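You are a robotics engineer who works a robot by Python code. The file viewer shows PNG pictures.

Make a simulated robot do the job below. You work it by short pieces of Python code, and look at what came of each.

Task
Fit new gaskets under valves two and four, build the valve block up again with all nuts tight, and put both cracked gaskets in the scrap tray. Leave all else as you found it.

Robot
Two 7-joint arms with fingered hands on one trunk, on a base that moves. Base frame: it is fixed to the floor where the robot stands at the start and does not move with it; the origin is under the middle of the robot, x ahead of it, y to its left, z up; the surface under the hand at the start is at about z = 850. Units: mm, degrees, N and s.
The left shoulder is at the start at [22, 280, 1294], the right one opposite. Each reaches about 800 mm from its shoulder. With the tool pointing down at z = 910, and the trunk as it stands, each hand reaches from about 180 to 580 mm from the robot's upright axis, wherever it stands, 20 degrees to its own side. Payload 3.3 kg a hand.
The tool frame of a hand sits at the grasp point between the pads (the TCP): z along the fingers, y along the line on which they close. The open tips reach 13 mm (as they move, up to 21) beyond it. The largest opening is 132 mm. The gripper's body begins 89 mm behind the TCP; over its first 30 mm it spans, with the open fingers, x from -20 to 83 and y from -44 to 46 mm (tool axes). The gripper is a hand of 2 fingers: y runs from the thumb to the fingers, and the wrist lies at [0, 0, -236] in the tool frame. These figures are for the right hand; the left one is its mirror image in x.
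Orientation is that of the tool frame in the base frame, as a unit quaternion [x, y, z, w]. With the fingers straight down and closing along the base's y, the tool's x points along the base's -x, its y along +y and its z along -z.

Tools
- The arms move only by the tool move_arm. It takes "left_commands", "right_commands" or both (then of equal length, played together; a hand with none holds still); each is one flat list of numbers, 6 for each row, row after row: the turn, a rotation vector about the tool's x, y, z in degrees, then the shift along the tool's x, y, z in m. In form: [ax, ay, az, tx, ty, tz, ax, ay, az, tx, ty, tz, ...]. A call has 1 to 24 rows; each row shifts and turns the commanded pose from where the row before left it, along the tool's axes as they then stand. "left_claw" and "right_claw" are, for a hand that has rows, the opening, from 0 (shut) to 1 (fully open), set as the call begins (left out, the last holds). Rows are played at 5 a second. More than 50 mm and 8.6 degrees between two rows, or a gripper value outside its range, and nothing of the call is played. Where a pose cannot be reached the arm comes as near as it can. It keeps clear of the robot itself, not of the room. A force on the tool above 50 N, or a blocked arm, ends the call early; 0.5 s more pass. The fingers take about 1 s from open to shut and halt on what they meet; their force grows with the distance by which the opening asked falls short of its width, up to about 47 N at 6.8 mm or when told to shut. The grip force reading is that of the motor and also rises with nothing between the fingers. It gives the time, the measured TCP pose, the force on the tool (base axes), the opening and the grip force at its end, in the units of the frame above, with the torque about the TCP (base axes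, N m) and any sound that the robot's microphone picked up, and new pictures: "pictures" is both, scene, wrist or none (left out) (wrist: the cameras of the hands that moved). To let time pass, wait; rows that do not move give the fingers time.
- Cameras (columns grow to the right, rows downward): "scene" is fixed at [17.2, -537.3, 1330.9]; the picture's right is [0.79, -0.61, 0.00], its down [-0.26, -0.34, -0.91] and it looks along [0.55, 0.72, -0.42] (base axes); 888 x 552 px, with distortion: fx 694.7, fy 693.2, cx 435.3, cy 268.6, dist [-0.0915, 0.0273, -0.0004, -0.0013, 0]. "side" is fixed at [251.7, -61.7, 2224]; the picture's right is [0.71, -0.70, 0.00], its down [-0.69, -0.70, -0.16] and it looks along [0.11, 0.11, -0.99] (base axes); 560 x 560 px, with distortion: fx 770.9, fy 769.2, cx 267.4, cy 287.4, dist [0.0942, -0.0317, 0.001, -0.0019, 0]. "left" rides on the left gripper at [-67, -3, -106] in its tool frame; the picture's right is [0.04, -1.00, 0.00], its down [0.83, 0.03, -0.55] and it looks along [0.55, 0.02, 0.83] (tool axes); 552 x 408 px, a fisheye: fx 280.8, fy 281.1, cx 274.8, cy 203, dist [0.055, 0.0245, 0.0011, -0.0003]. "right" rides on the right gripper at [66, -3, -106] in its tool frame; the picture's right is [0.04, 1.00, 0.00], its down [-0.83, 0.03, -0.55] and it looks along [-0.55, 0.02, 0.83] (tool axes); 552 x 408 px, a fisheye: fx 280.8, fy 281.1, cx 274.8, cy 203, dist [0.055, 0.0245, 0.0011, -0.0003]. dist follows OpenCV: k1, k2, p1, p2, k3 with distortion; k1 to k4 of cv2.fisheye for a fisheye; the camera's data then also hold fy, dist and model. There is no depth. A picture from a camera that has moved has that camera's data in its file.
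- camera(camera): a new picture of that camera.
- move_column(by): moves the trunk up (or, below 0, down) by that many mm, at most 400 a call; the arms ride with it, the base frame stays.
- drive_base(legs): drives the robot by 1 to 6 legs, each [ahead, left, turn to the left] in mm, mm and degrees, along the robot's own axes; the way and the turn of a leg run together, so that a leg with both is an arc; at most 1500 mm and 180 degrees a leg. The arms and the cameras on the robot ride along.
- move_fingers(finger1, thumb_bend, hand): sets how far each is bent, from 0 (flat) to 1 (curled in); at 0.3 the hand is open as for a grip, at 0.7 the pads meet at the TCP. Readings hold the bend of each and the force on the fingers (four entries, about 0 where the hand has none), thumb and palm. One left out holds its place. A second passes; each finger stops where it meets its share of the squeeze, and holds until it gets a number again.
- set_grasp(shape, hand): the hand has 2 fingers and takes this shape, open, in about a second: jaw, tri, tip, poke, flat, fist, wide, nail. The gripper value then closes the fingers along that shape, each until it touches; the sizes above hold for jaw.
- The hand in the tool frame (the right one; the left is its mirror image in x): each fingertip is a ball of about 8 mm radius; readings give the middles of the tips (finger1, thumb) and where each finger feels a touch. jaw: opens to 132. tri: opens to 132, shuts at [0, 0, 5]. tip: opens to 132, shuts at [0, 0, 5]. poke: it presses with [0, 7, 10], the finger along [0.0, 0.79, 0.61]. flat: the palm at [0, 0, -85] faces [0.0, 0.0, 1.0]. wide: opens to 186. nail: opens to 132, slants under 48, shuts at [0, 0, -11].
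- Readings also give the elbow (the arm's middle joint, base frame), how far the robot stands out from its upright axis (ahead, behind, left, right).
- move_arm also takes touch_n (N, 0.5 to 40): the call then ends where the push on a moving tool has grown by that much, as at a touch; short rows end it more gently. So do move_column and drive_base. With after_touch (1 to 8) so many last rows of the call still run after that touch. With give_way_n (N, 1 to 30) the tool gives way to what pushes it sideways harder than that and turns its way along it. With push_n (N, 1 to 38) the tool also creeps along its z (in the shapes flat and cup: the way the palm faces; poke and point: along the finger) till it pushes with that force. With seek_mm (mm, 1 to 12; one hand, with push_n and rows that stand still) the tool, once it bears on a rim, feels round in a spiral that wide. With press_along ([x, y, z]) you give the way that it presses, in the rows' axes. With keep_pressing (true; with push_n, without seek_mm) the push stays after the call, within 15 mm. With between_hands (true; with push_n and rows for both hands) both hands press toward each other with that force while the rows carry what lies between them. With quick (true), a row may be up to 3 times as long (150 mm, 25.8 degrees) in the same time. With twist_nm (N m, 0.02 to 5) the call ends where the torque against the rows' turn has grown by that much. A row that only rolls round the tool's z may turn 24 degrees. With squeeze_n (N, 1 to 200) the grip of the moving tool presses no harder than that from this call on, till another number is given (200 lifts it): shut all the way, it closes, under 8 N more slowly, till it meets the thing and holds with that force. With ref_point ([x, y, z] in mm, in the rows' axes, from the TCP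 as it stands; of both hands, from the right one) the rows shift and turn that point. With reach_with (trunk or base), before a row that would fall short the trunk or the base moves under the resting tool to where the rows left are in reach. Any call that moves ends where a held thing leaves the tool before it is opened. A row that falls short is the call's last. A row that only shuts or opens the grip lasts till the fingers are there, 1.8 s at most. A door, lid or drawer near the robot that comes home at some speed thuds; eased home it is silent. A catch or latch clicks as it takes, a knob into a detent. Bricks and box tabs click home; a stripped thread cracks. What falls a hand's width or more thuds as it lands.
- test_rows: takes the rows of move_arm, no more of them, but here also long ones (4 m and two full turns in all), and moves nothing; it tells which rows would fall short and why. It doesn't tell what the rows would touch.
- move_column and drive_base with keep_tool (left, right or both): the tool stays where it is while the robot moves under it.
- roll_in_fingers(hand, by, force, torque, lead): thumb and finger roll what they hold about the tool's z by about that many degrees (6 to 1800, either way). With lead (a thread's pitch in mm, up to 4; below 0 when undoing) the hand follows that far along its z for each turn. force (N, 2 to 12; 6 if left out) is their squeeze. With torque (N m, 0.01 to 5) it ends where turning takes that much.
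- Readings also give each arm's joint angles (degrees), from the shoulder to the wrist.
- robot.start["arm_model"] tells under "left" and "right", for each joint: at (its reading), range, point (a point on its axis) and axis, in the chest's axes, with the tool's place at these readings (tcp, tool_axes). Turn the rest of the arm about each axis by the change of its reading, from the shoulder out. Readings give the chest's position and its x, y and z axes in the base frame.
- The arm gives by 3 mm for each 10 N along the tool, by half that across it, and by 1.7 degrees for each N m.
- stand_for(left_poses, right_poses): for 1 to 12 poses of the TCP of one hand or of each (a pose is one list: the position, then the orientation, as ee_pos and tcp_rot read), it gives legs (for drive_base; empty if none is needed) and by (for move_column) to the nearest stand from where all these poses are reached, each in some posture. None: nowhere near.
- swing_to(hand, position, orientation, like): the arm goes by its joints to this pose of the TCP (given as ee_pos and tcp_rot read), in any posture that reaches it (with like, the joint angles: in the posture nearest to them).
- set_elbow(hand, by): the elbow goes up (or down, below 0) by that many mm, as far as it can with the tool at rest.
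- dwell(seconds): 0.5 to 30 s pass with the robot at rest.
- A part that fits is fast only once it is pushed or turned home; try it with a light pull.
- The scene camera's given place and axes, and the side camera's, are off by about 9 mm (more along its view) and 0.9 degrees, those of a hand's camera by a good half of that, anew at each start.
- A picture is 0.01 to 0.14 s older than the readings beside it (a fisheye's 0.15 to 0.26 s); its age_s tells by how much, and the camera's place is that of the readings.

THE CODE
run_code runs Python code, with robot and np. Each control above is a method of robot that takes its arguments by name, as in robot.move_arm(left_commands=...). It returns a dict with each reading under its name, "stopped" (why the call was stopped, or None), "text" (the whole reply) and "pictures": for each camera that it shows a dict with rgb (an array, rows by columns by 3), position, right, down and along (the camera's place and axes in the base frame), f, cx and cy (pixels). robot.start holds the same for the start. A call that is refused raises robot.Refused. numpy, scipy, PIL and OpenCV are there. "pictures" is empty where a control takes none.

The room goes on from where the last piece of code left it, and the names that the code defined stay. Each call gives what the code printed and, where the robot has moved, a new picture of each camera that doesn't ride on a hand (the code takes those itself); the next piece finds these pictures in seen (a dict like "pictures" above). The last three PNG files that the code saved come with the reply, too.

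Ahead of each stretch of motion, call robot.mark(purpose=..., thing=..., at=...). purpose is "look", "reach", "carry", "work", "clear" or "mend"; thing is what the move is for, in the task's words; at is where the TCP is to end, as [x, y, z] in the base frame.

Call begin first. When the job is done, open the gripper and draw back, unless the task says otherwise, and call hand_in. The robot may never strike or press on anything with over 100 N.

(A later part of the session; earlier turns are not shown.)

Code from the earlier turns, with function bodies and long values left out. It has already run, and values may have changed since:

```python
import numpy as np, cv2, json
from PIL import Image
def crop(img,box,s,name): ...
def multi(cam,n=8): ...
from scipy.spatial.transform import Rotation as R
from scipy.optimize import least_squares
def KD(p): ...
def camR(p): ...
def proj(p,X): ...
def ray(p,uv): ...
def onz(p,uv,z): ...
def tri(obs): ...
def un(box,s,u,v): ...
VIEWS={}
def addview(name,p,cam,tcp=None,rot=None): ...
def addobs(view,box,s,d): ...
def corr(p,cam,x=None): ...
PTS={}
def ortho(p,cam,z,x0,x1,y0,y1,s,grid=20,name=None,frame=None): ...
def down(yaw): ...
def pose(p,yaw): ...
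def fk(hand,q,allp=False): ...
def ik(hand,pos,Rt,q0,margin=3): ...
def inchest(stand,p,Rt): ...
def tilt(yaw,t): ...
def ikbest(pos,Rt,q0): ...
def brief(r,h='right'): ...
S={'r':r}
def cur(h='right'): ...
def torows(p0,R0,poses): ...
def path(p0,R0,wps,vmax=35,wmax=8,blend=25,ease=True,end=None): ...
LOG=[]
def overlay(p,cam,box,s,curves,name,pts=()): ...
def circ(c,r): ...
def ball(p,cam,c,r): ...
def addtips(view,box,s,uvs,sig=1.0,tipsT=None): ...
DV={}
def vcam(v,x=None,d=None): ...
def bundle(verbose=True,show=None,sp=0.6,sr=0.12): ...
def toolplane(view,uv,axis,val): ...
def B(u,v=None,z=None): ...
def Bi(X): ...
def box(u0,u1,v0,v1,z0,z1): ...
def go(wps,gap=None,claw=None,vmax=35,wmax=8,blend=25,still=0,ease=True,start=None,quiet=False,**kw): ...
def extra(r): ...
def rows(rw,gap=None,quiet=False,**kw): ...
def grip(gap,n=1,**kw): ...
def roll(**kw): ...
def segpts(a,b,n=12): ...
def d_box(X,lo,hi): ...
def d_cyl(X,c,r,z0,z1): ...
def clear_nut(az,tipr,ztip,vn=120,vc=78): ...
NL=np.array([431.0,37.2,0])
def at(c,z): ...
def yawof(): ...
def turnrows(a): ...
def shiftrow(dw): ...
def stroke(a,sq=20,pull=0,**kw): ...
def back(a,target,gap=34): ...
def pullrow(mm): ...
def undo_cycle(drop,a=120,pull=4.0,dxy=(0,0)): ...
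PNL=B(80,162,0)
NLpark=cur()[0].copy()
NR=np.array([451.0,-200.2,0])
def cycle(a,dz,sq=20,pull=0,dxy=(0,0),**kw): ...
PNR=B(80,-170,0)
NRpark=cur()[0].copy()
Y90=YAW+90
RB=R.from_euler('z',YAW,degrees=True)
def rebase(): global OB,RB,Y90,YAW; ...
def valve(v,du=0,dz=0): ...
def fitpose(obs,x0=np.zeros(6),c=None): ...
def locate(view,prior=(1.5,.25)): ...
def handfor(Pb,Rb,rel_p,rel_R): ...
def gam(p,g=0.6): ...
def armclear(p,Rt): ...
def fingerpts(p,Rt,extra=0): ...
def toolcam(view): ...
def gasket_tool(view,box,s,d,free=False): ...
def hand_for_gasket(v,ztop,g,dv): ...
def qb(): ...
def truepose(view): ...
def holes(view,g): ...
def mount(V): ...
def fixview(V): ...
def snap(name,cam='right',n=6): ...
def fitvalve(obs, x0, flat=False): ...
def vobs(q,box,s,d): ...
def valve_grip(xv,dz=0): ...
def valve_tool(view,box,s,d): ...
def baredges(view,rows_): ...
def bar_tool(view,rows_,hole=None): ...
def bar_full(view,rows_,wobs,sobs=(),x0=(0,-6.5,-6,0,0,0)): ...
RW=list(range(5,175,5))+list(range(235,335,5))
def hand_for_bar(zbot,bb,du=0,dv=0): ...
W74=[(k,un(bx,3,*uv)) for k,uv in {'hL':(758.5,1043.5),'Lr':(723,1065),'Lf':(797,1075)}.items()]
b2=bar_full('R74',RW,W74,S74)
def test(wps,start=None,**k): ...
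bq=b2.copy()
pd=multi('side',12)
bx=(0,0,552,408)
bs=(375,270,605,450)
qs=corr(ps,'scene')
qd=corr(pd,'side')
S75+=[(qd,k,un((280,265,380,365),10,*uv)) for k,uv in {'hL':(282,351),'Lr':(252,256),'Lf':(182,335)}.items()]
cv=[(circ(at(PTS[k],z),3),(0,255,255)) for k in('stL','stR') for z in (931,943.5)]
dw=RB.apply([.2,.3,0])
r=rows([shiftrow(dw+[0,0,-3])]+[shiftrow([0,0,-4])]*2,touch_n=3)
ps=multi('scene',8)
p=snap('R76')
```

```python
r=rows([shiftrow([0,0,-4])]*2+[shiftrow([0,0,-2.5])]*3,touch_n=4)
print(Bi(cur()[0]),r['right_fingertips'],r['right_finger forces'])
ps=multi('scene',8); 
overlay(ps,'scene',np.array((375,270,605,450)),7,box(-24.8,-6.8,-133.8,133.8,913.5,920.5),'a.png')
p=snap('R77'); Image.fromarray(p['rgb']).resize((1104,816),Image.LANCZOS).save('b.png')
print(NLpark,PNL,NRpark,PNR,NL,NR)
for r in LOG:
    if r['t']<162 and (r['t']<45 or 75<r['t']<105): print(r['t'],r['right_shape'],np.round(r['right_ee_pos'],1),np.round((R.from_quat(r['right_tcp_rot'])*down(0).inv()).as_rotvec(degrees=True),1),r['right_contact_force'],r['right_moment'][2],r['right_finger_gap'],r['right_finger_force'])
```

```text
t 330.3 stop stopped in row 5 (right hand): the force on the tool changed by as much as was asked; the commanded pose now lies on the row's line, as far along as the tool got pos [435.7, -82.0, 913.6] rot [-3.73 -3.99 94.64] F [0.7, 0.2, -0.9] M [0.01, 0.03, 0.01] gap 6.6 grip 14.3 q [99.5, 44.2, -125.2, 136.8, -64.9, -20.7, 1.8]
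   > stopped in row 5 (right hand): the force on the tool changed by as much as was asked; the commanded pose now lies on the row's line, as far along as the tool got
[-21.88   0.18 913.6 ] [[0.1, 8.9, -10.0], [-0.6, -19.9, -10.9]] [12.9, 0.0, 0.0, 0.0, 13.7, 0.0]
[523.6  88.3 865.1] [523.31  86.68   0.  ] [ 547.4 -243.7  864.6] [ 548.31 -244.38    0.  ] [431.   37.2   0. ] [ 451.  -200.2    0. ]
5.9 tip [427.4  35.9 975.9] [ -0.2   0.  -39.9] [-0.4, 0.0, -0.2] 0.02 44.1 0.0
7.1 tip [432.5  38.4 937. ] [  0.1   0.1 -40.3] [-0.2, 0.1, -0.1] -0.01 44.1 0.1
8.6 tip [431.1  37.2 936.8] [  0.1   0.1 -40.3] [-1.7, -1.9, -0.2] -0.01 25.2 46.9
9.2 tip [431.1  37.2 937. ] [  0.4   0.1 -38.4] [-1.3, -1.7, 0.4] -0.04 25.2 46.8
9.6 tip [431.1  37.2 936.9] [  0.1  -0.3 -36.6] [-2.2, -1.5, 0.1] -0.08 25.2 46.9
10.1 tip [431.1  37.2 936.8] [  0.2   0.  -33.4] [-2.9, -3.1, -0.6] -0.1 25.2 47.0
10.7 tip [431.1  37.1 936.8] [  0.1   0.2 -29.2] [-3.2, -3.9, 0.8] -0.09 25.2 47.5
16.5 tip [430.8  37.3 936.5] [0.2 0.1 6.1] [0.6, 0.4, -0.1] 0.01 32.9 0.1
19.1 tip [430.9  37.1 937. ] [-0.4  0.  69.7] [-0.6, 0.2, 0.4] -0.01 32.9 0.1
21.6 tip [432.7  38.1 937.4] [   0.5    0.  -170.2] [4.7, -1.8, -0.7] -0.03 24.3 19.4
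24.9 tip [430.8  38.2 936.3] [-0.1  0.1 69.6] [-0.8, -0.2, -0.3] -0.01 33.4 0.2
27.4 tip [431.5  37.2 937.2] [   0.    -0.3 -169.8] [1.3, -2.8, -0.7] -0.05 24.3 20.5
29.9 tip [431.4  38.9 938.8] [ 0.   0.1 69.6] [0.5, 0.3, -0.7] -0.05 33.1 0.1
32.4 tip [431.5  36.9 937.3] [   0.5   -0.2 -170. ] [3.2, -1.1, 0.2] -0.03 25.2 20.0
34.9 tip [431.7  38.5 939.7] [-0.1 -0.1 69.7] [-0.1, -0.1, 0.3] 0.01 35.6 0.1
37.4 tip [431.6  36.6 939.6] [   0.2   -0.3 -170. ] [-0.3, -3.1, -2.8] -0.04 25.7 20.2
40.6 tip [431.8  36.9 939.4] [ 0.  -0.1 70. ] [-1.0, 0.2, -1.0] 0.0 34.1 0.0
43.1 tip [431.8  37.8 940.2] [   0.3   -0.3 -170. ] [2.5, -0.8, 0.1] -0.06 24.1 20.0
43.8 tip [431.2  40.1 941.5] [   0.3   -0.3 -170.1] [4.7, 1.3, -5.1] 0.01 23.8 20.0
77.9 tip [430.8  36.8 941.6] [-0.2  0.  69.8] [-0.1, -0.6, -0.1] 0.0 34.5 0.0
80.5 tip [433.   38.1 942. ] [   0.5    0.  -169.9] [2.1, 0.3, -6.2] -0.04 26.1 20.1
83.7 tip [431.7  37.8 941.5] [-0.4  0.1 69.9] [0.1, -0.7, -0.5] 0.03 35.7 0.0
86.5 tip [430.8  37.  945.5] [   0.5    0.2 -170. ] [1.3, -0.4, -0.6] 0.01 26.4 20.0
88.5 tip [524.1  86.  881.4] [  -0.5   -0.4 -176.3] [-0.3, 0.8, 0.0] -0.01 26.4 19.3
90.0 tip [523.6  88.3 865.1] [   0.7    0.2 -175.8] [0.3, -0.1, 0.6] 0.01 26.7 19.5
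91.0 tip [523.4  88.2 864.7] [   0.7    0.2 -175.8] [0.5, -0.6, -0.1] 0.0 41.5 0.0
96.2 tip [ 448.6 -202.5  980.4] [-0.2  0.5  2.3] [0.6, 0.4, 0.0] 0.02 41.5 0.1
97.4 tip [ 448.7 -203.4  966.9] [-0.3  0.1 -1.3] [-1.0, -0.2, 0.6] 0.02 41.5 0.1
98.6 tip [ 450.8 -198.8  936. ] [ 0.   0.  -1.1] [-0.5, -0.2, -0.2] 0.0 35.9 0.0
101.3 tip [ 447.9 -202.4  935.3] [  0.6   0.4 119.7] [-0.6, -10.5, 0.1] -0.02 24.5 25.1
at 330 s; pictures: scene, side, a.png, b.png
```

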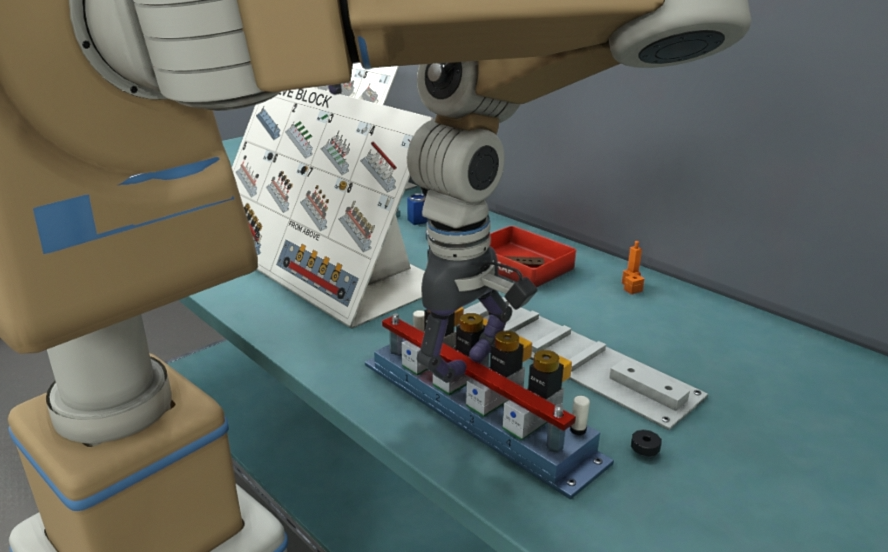

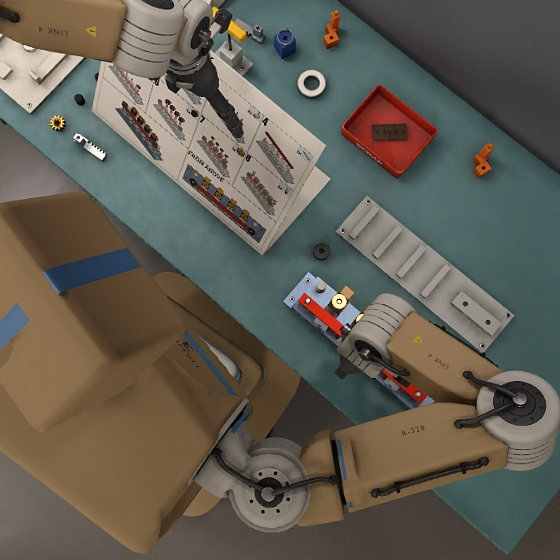

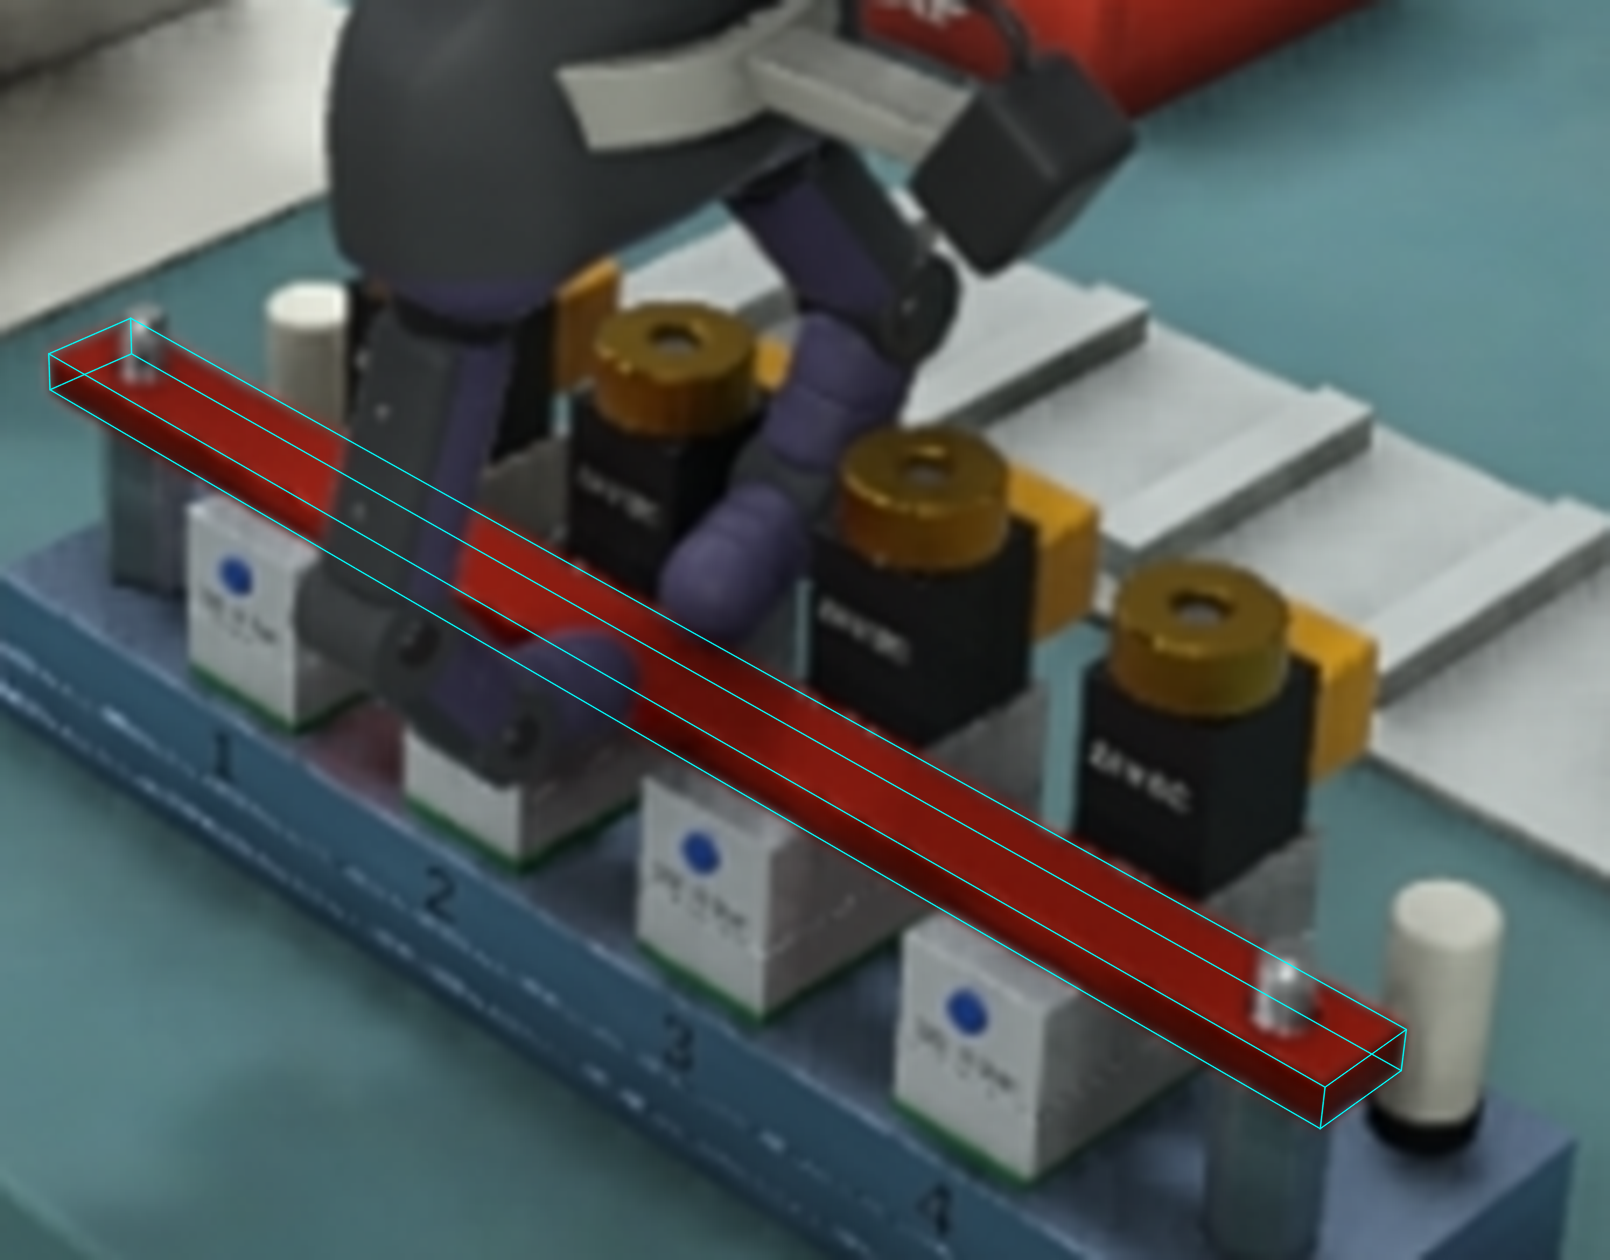

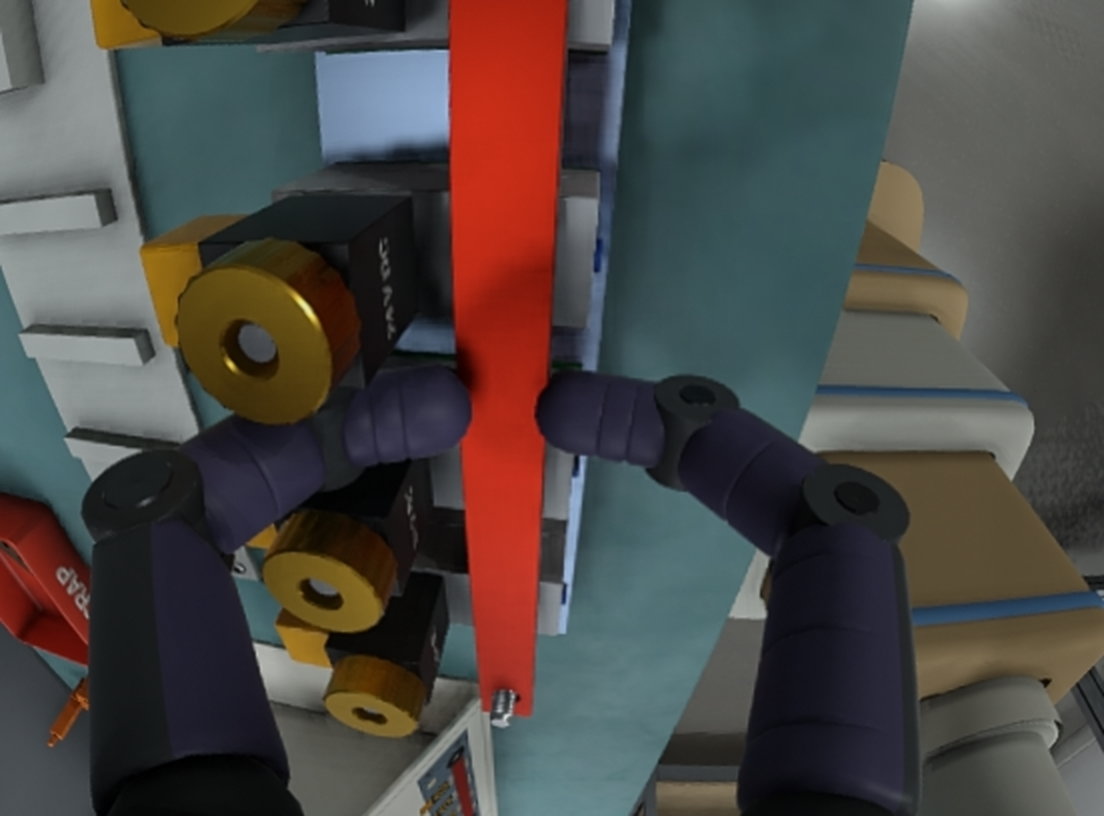

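```python
p0,R0=cur()
NLp=np.array([522.6,88.8,867.5])
wps=[(B(-8,0,988),down(Y90)),(np.array([495,20,985.]),down(140)),(at(NLp,945),down(178)),(at(NLp,890),down(186))]
t=test(wps,vmax=35,blend=22,wmax=8.4)
assert 'every row is in reach' in t['text']
robot.mark(purpose='clear',thing='clamp bar',at=[float(x) for x in B(-8,0,988)])
r=robot.set_grasp(shape='tip',hand='right'); S['r']=r; LOG.append(r); brief(r)
p0,R0=cur()
r=go([(B(-12,0,975),down(Y90))],vmax=26)
robot.mark(purpose='reach',thing='left nut',at=[float(x) for x in NLp])
r=go([(B(5,0,992),down(Y90+10))]+wps[1:],gap=42,vmax=35,blend=22,wmax=8.4,still=2)
p=snap('R78'); Image.fromarray(p['rgb']).resize((1656,1224),Image.LANCZOS).save('a.png')
ps=multi('scene',8); crop(ps['rgb'],(375,270,605,450),6,'b.png')
```

```text
every row is in reach
right fingertips at the last pose, as now bent (base frame): [[524.0, 79.0, 900.0], [521.0, 108.0, 901.0]]
t 331.2 stop None pos [436.0, -82.0, 913.6] rot [-3.73 -3.99 94.64] F [0.2, -0.1, 1.1] M [0.01, -0.01, 0.01] gap 122.2 grip 0.2 q [99.4, 44.2, -125.3, 136.7, -64.9, -20.8, 1.6]
t 332.6 stop None pos [445.6, -81.9, 974.9] rot [ 0.26 -0.13 94.78] F [0.4, 0.3, -0.4] M [0.04, 0.0, -0.01] gap 132.0 grip 0.1 q [110.9, 46.8, -119.7, 136.6, -69.9, -0.8, 0.8]
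t 336.2 stop None pos [523.7, 87.8, 888.6] rot [  -0.52   -0.35 -174.15] F [0.6, -0.1, -0.4] M [0.01, -0.02, 0.02] gap 42.4 grip 0.0 q [97.6, 6.6, -126.3, 91.9, -54.7, 6.1, -91.6]
at 336 s; pictures: scene, side, a.png, b.png
```

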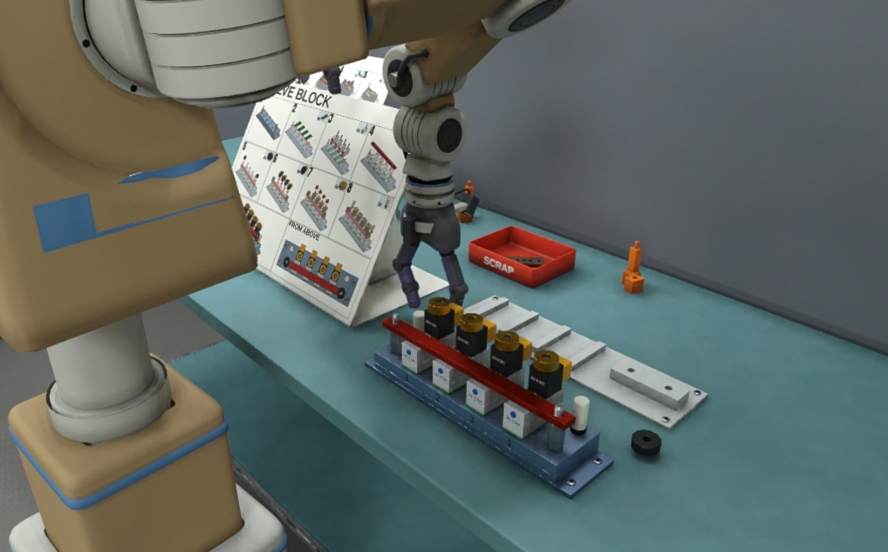

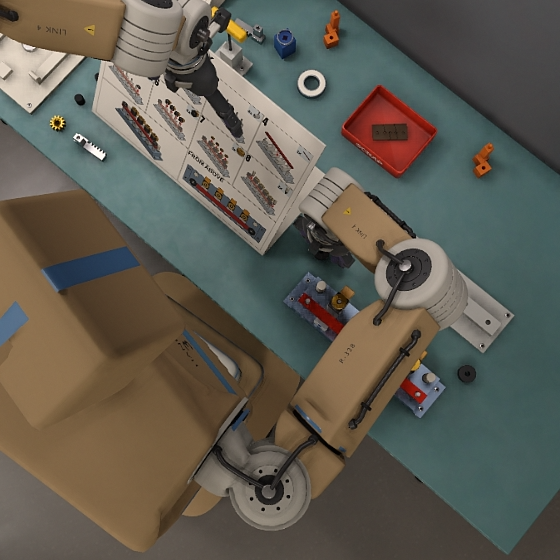

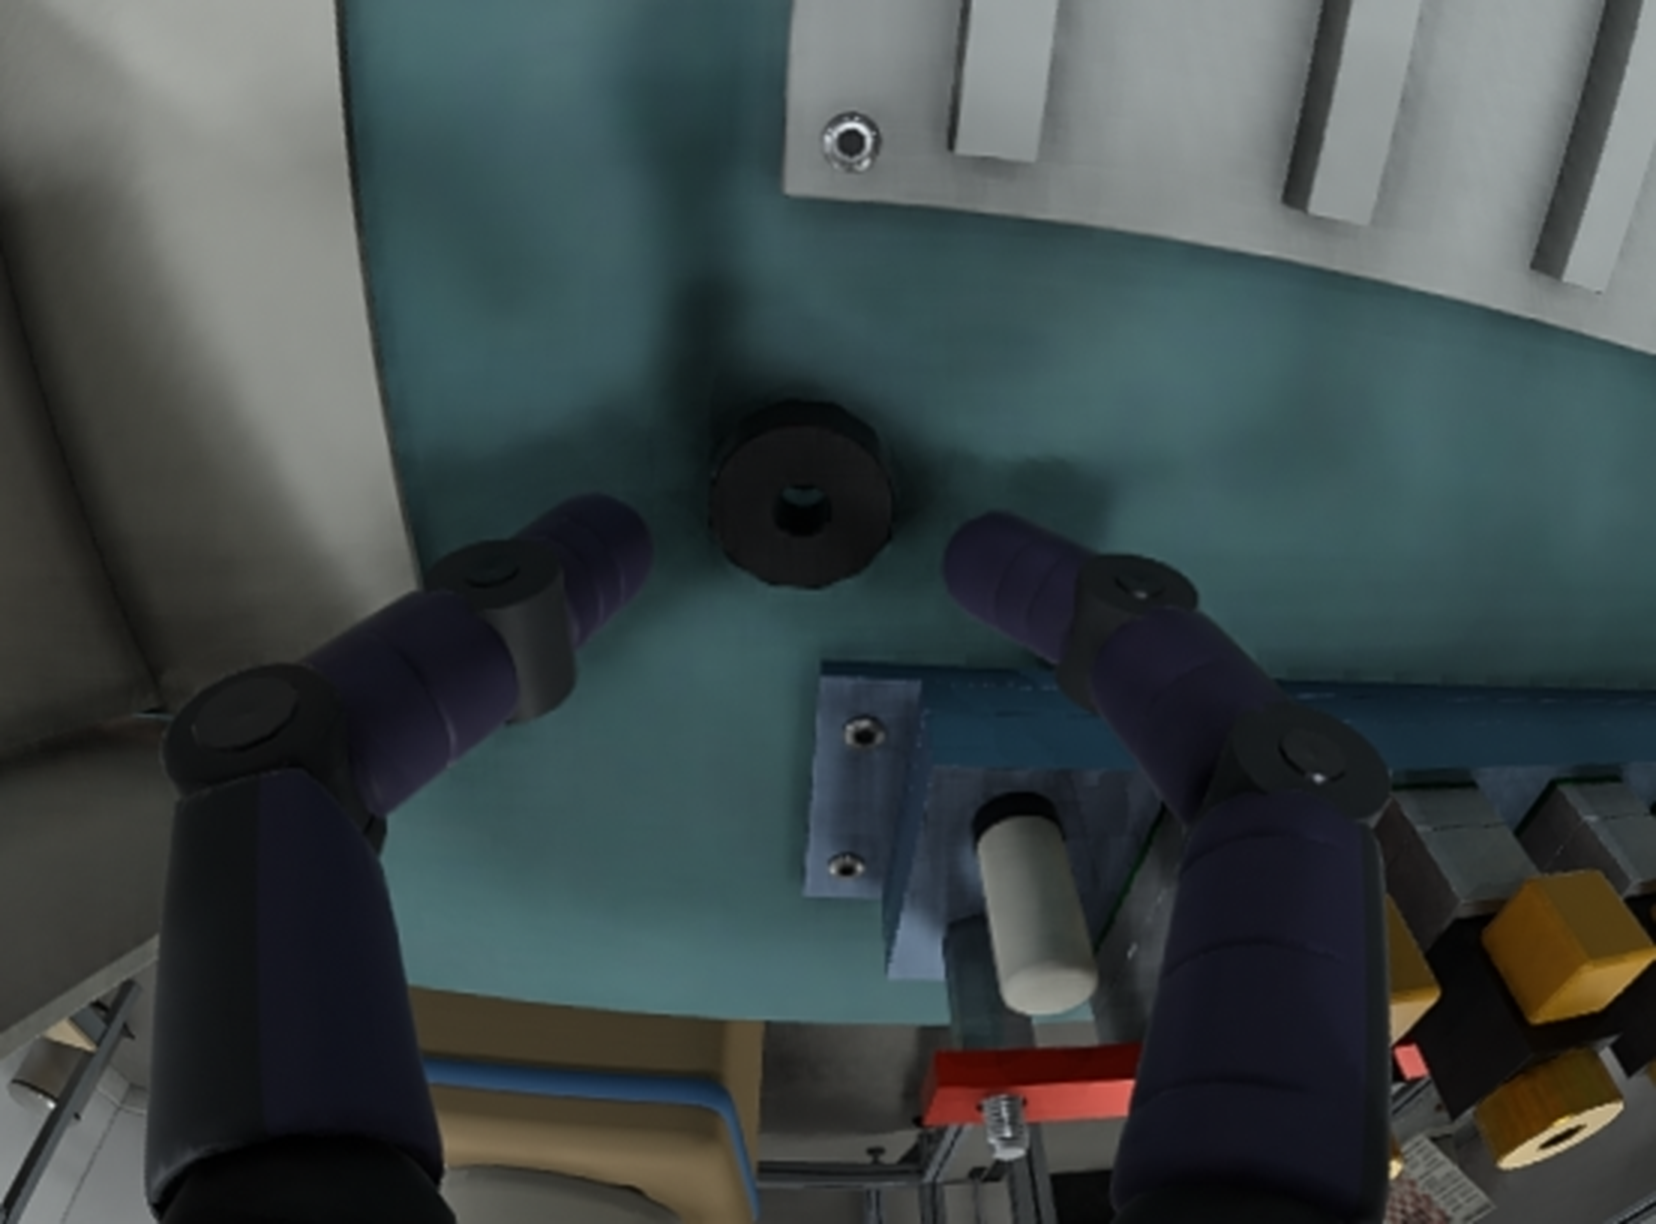

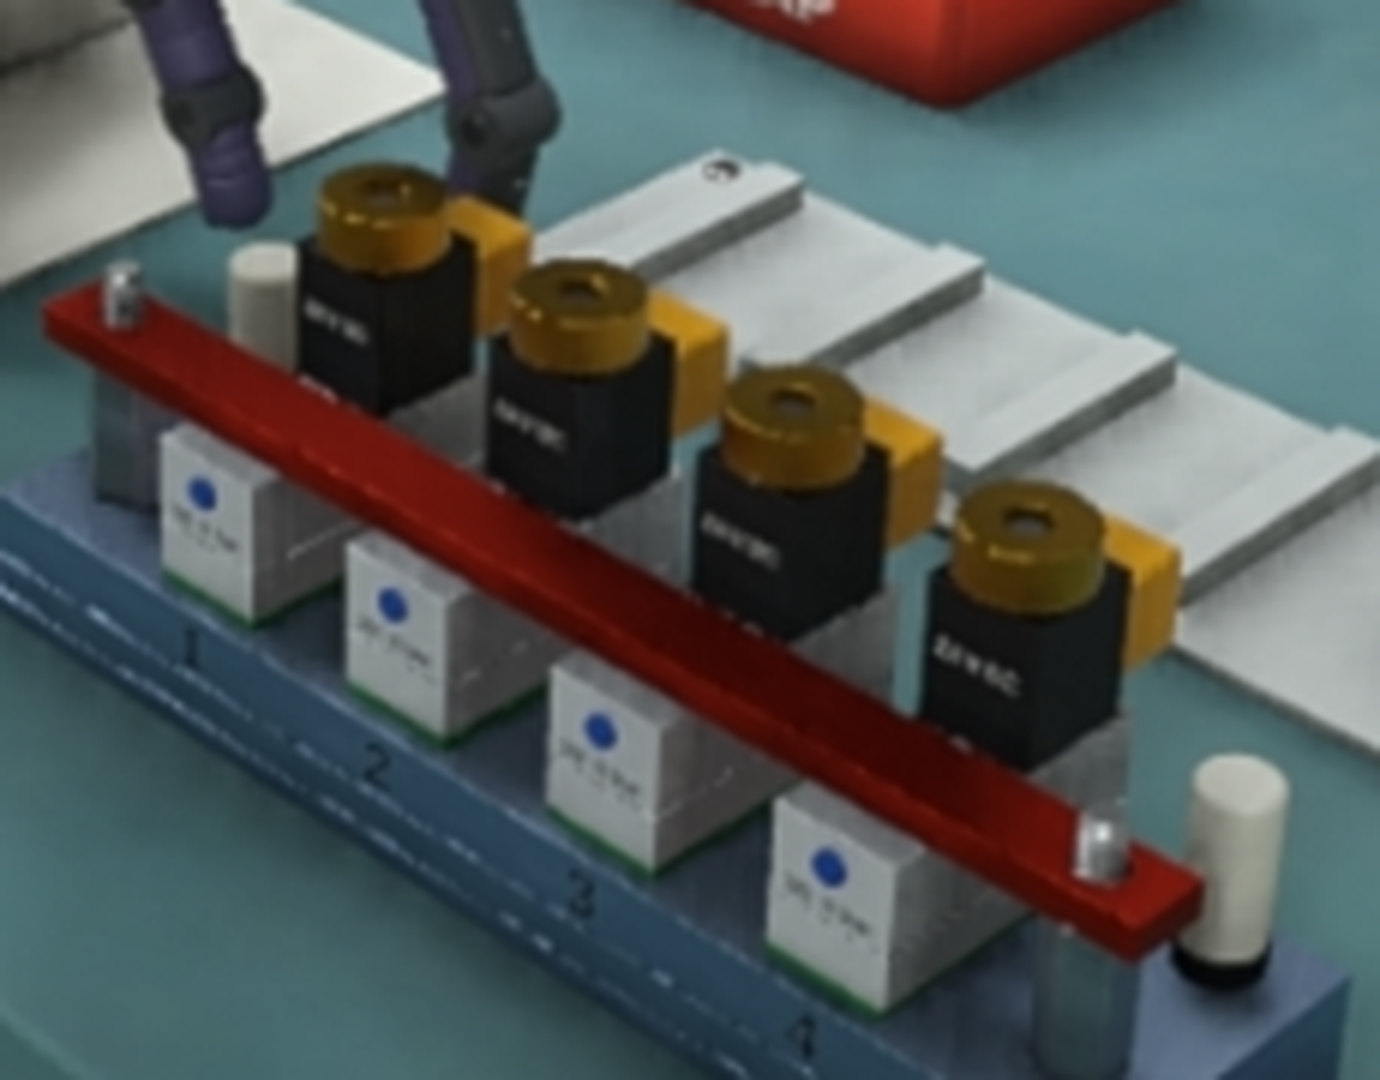

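```python
bx=(0,0,552,408)
addobs('R78',bx,3,{'tLf':(851,143),'bLr':(864,733),'bLf':(846,866),'sL':(1049,981),'stL':(1008,1153),'pLf':(806,896),'kLf':(889,977)})
locate('R78',prior=(2.5,.3))
ob=[('R78',(802,510)),('R65',(619,799)),('R67',(850,1068)),('R69',(850,1109)),('R73',(847,1048))]
f=lambda X: np.concatenate([proj(vcam(v),X)[0]-un(bx,3,*uv) for v,uv in ob])
s=least_squares(f,[523,88,867]); NLp=s.x; print(NLp,s.fun.round(1))
print('in tool',toolplane('R78',un(bx,3,802,510),2,truepose('R78')[0][2]-NLp[2]))
p=VIEWS['R78']['p']; g_=gam(p,.45); crop(g_['rgb'] if isinstance(g_,dict) else g_,(227,125,307,205),14,'a.png')
ps=multi('scene',16); g_=gam(ps,.5); crop(g_['rgb'] if isinstance(g_,dict) else g_,(620,420,675,470),20,'b.png')
```

```text
R78 corr [ 0.8   0.28  1.18  0.17 -0.67 -0.03] rms px 0.56 true tcp in block [ 78.79 162.89 889.74]
[522.15  88.45 868.06] [ 0.1 -0.5  0.  -0.3  0.2  0.1  0.4  0.3  0.1  0.1]
in tool [-1.18 -0.4  21.68]
at 336 s; pictures: a.png, b.png
```

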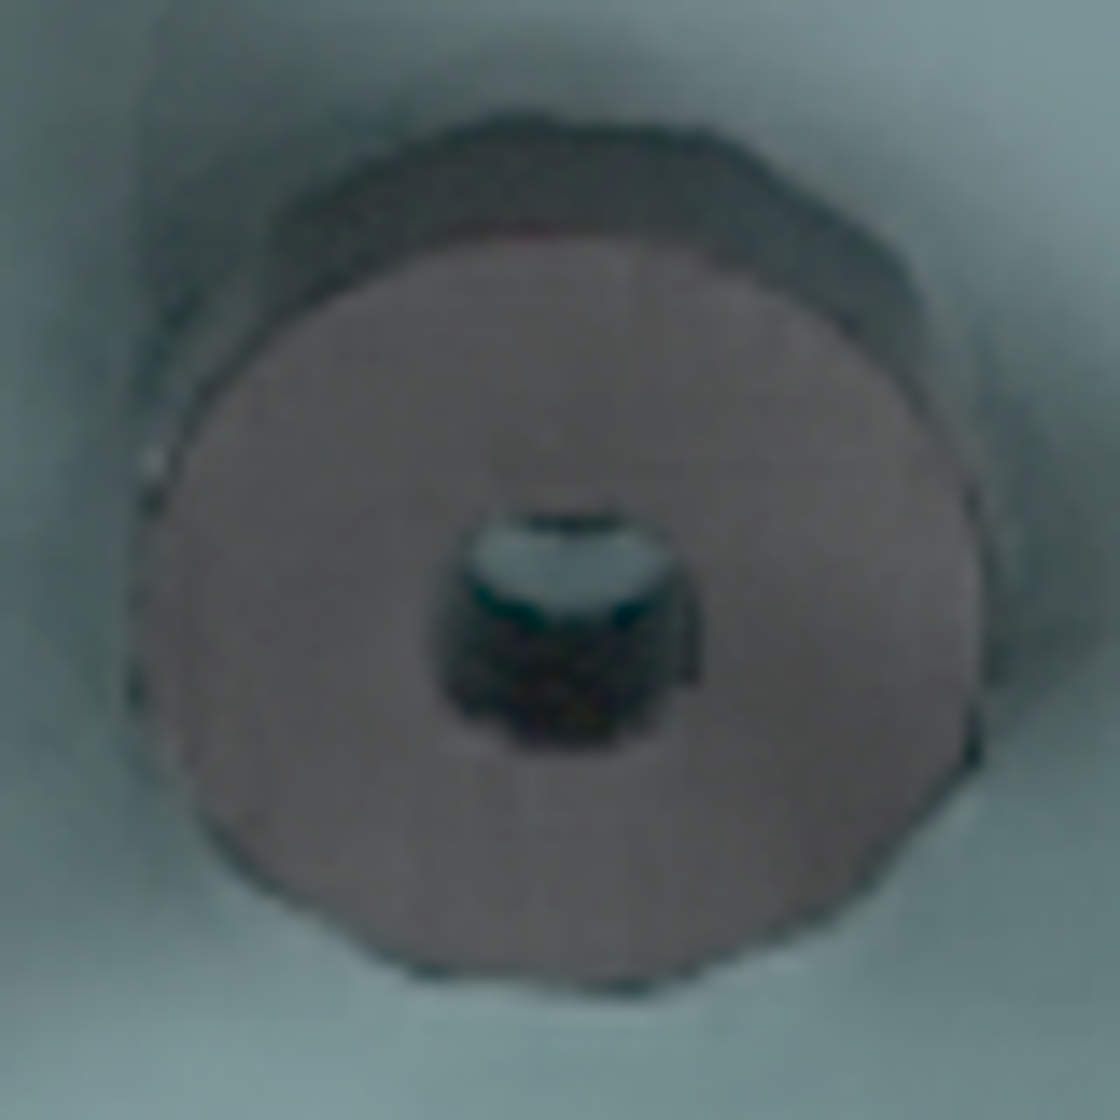

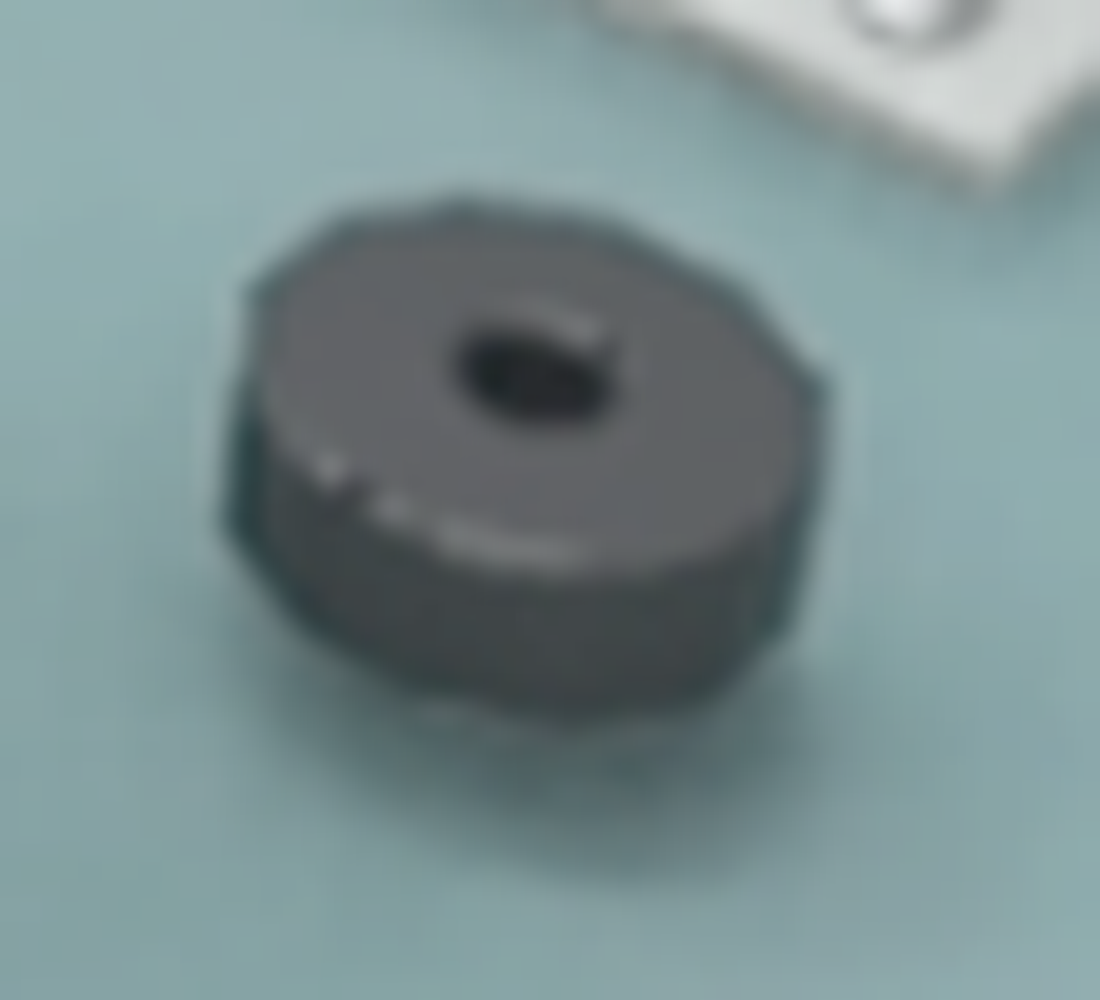

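```python
r=go([(at(NLp,867.6),down(186))],start=truepose('R78'),gap=35,vmax=10,still=2)
p=snap('R79'); g_=gam(p,.5); crop(g_['rgb'] if isinstance(g_,dict) else g_,(197,135,337,245),10,'a.png')
print(VIEWS['R79']['tcp'],r['right_fingertips'])
```

```text
t 337.6 stop None pos [521.5, 88.0, 866.9] rot [  -0.17    0.   -174.15] F [-1.0, -0.6, -0.2] M [0.0, -0.01, 0.0] gap 36.2 grip 0.1 q [94.6, 5.9, -127.5, 89.7, -53.0, 4.3, -92.6]
[522.49  90.21 867.76] [[0.5, 25.1, 4.6], [-0.4, -25.8, 3.6]]
at 338 s; pictures: scene, side, a.png
```

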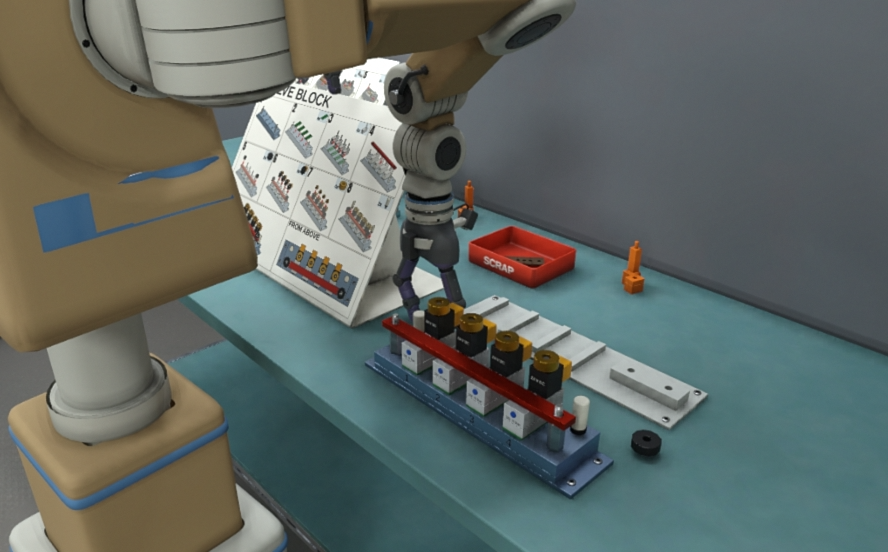

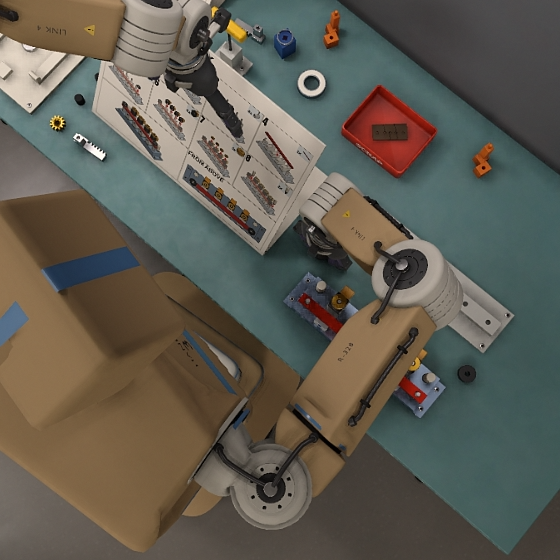

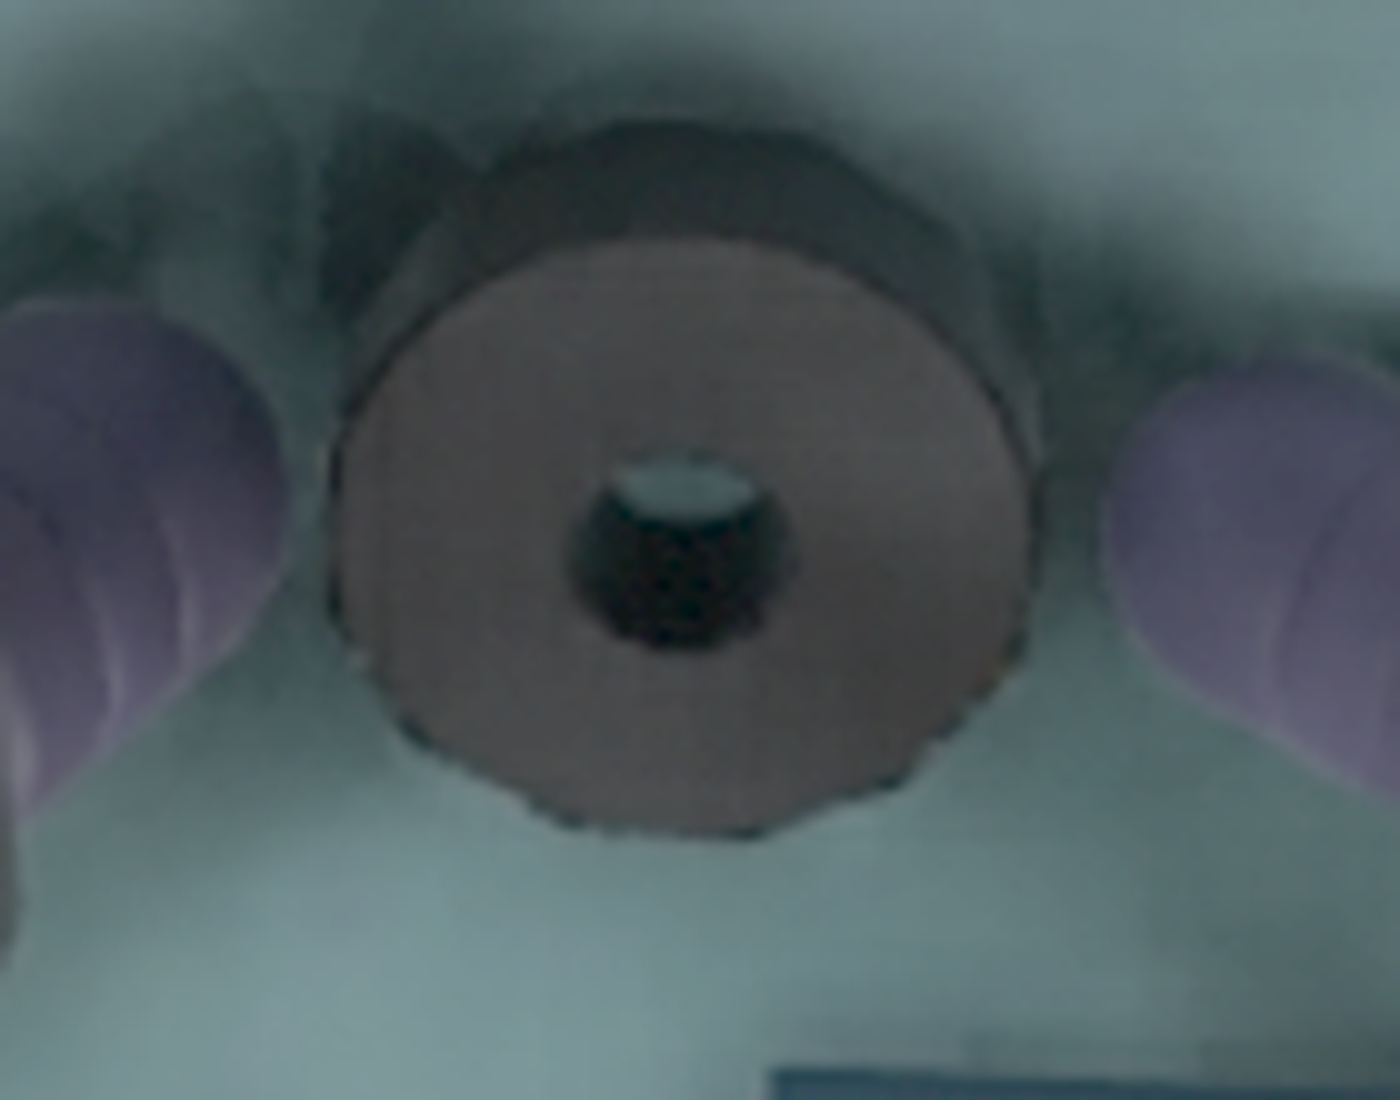

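```python
rim78=[(560,232),(280,320),(145,560),(200,800),(420,975),(650,990),(870,885),(982,620),(900,385),(740,265)]
b78=(227,125,307,205)
X=np.array([toolplane('R78',un(b78,14,*uv),2,21.68) for uv in rim78]); s=least_squares(lambda c:np.hypot(X[:,0]-c[0],X[:,1]-c[1])-c[2],[0,0,14]); print(s.x,s.fun.round(2)); RN=s.x[2]
def nut_tool(view,box,s,rim,hole,tiltw=1.):
    q=toolcam(view); o=np.array(q['position']); D=ray(q,np.array([un(box,s,*uv) for uv in rim])); uh=un(box,s,*hole)
    def f(x):
        Rg=R.from_rotvec(np.radians([x[3],x[4],0])); d=Rg.inv().apply(D); oo=Rg.inv().apply(o-x[:3]); P=oo+d*(-oo[2]/d[:,2])[:,None]
        return np.r_[np.hypot(P[:,0],P[:,1])-RN,(proj(q,x[:3])[0]-uh)*.5,x[3:]*tiltw]
    s_=least_squares(f,np.zeros(5)); print(view,'nut top in tool',s_.x[:3].round(2),'tilt',s_.x[3:].round(1),'rms',np.sqrt((s_.fun**2).mean()).round(2)); return s_.x
bn=(197,135,337,245)
n=nut_tool('R79',bn,10,[(680,235),(450,310),(338,480),(345,640),(450,765),(690,838),(900,780),(1020,650),(1030,500),(920,330)],(681,552))
```

```text
[-1.23 -0.53 14.77] [ 0.01  0.16 -0.14 -0.18  0.15  0.08  0.08 -0.25 -0.02  0.12]
R79 nut top in tool [-0.33 -0.88  0.67] tilt [-0.  0.] rms 0.19
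at 338 s; pictures: none, as the robot has not moved
```

```python
r=grip(0,2,squeeze_n=20)
assert 22<r['right_finger_gap']<29
SL=(PTS['stL']+PTS['wst'])/2; print(SL)
robot.mark(purpose='carry',thing='left nut',at=[float(x) for x in at(SL,942)])
p0,R0=at(NLp,868.3),cur()[1]
r=go([(at(p0,945),down(187)),(at(SL,975)+[12,7,0],down(190)),(at(SL,955),down(190))],start=(p0,R0),vmax=30,blend=25,still=2)
p=snap('R80'); g_=gam(p,.6); Image.fromarray(g_['rgb'] if isinstance(g_,dict) else g_).resize((1656,1224),Image.LANCZOS).save('a.png')
g_=gam(p,.5); crop(g_['rgb'] if isinstance(g_,dict) else g_,bn,10,'b.png')
ps=multi('scene',12); g_=gam(ps,.6); crop(g_['rgb'] if isinstance(g_,dict) else g_,(365,280,435,350),16,'c.png')
```

```text
t 338.8 stop None pos [521.6, 88.0, 866.9] rot [  -0.17    0.   -174.15] F [-1.1, 0.7, -1.1] M [0.0, -0.02, 0.0] gap 26.6 grip 19.7 q [94.6, 5.9, -127.5, 89.7, -53.0, 4.2, -92.6]
   tips [[-0.5, 20.0, 4.1], [0.3, -19.8, 4.0]] [17.0, 0.1, 0.1, 0.0, 17.1, 0.0]
[432.31  37.83 931.09]
t 340.9 stop None pos [432.0, 37.6, 952.5] rot [  -0.34   -0.17 -170.02] F [0.4, 1.1, 0.0] M [0.02, -0.02, -0.01] gap 26.3 grip 20.1 q [108.2, 17.0, -121.0, 127.6, -59.8, -1.1, -75.0]
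at 341 s; pictures: scene, side, a.png, b.png, c.png
```

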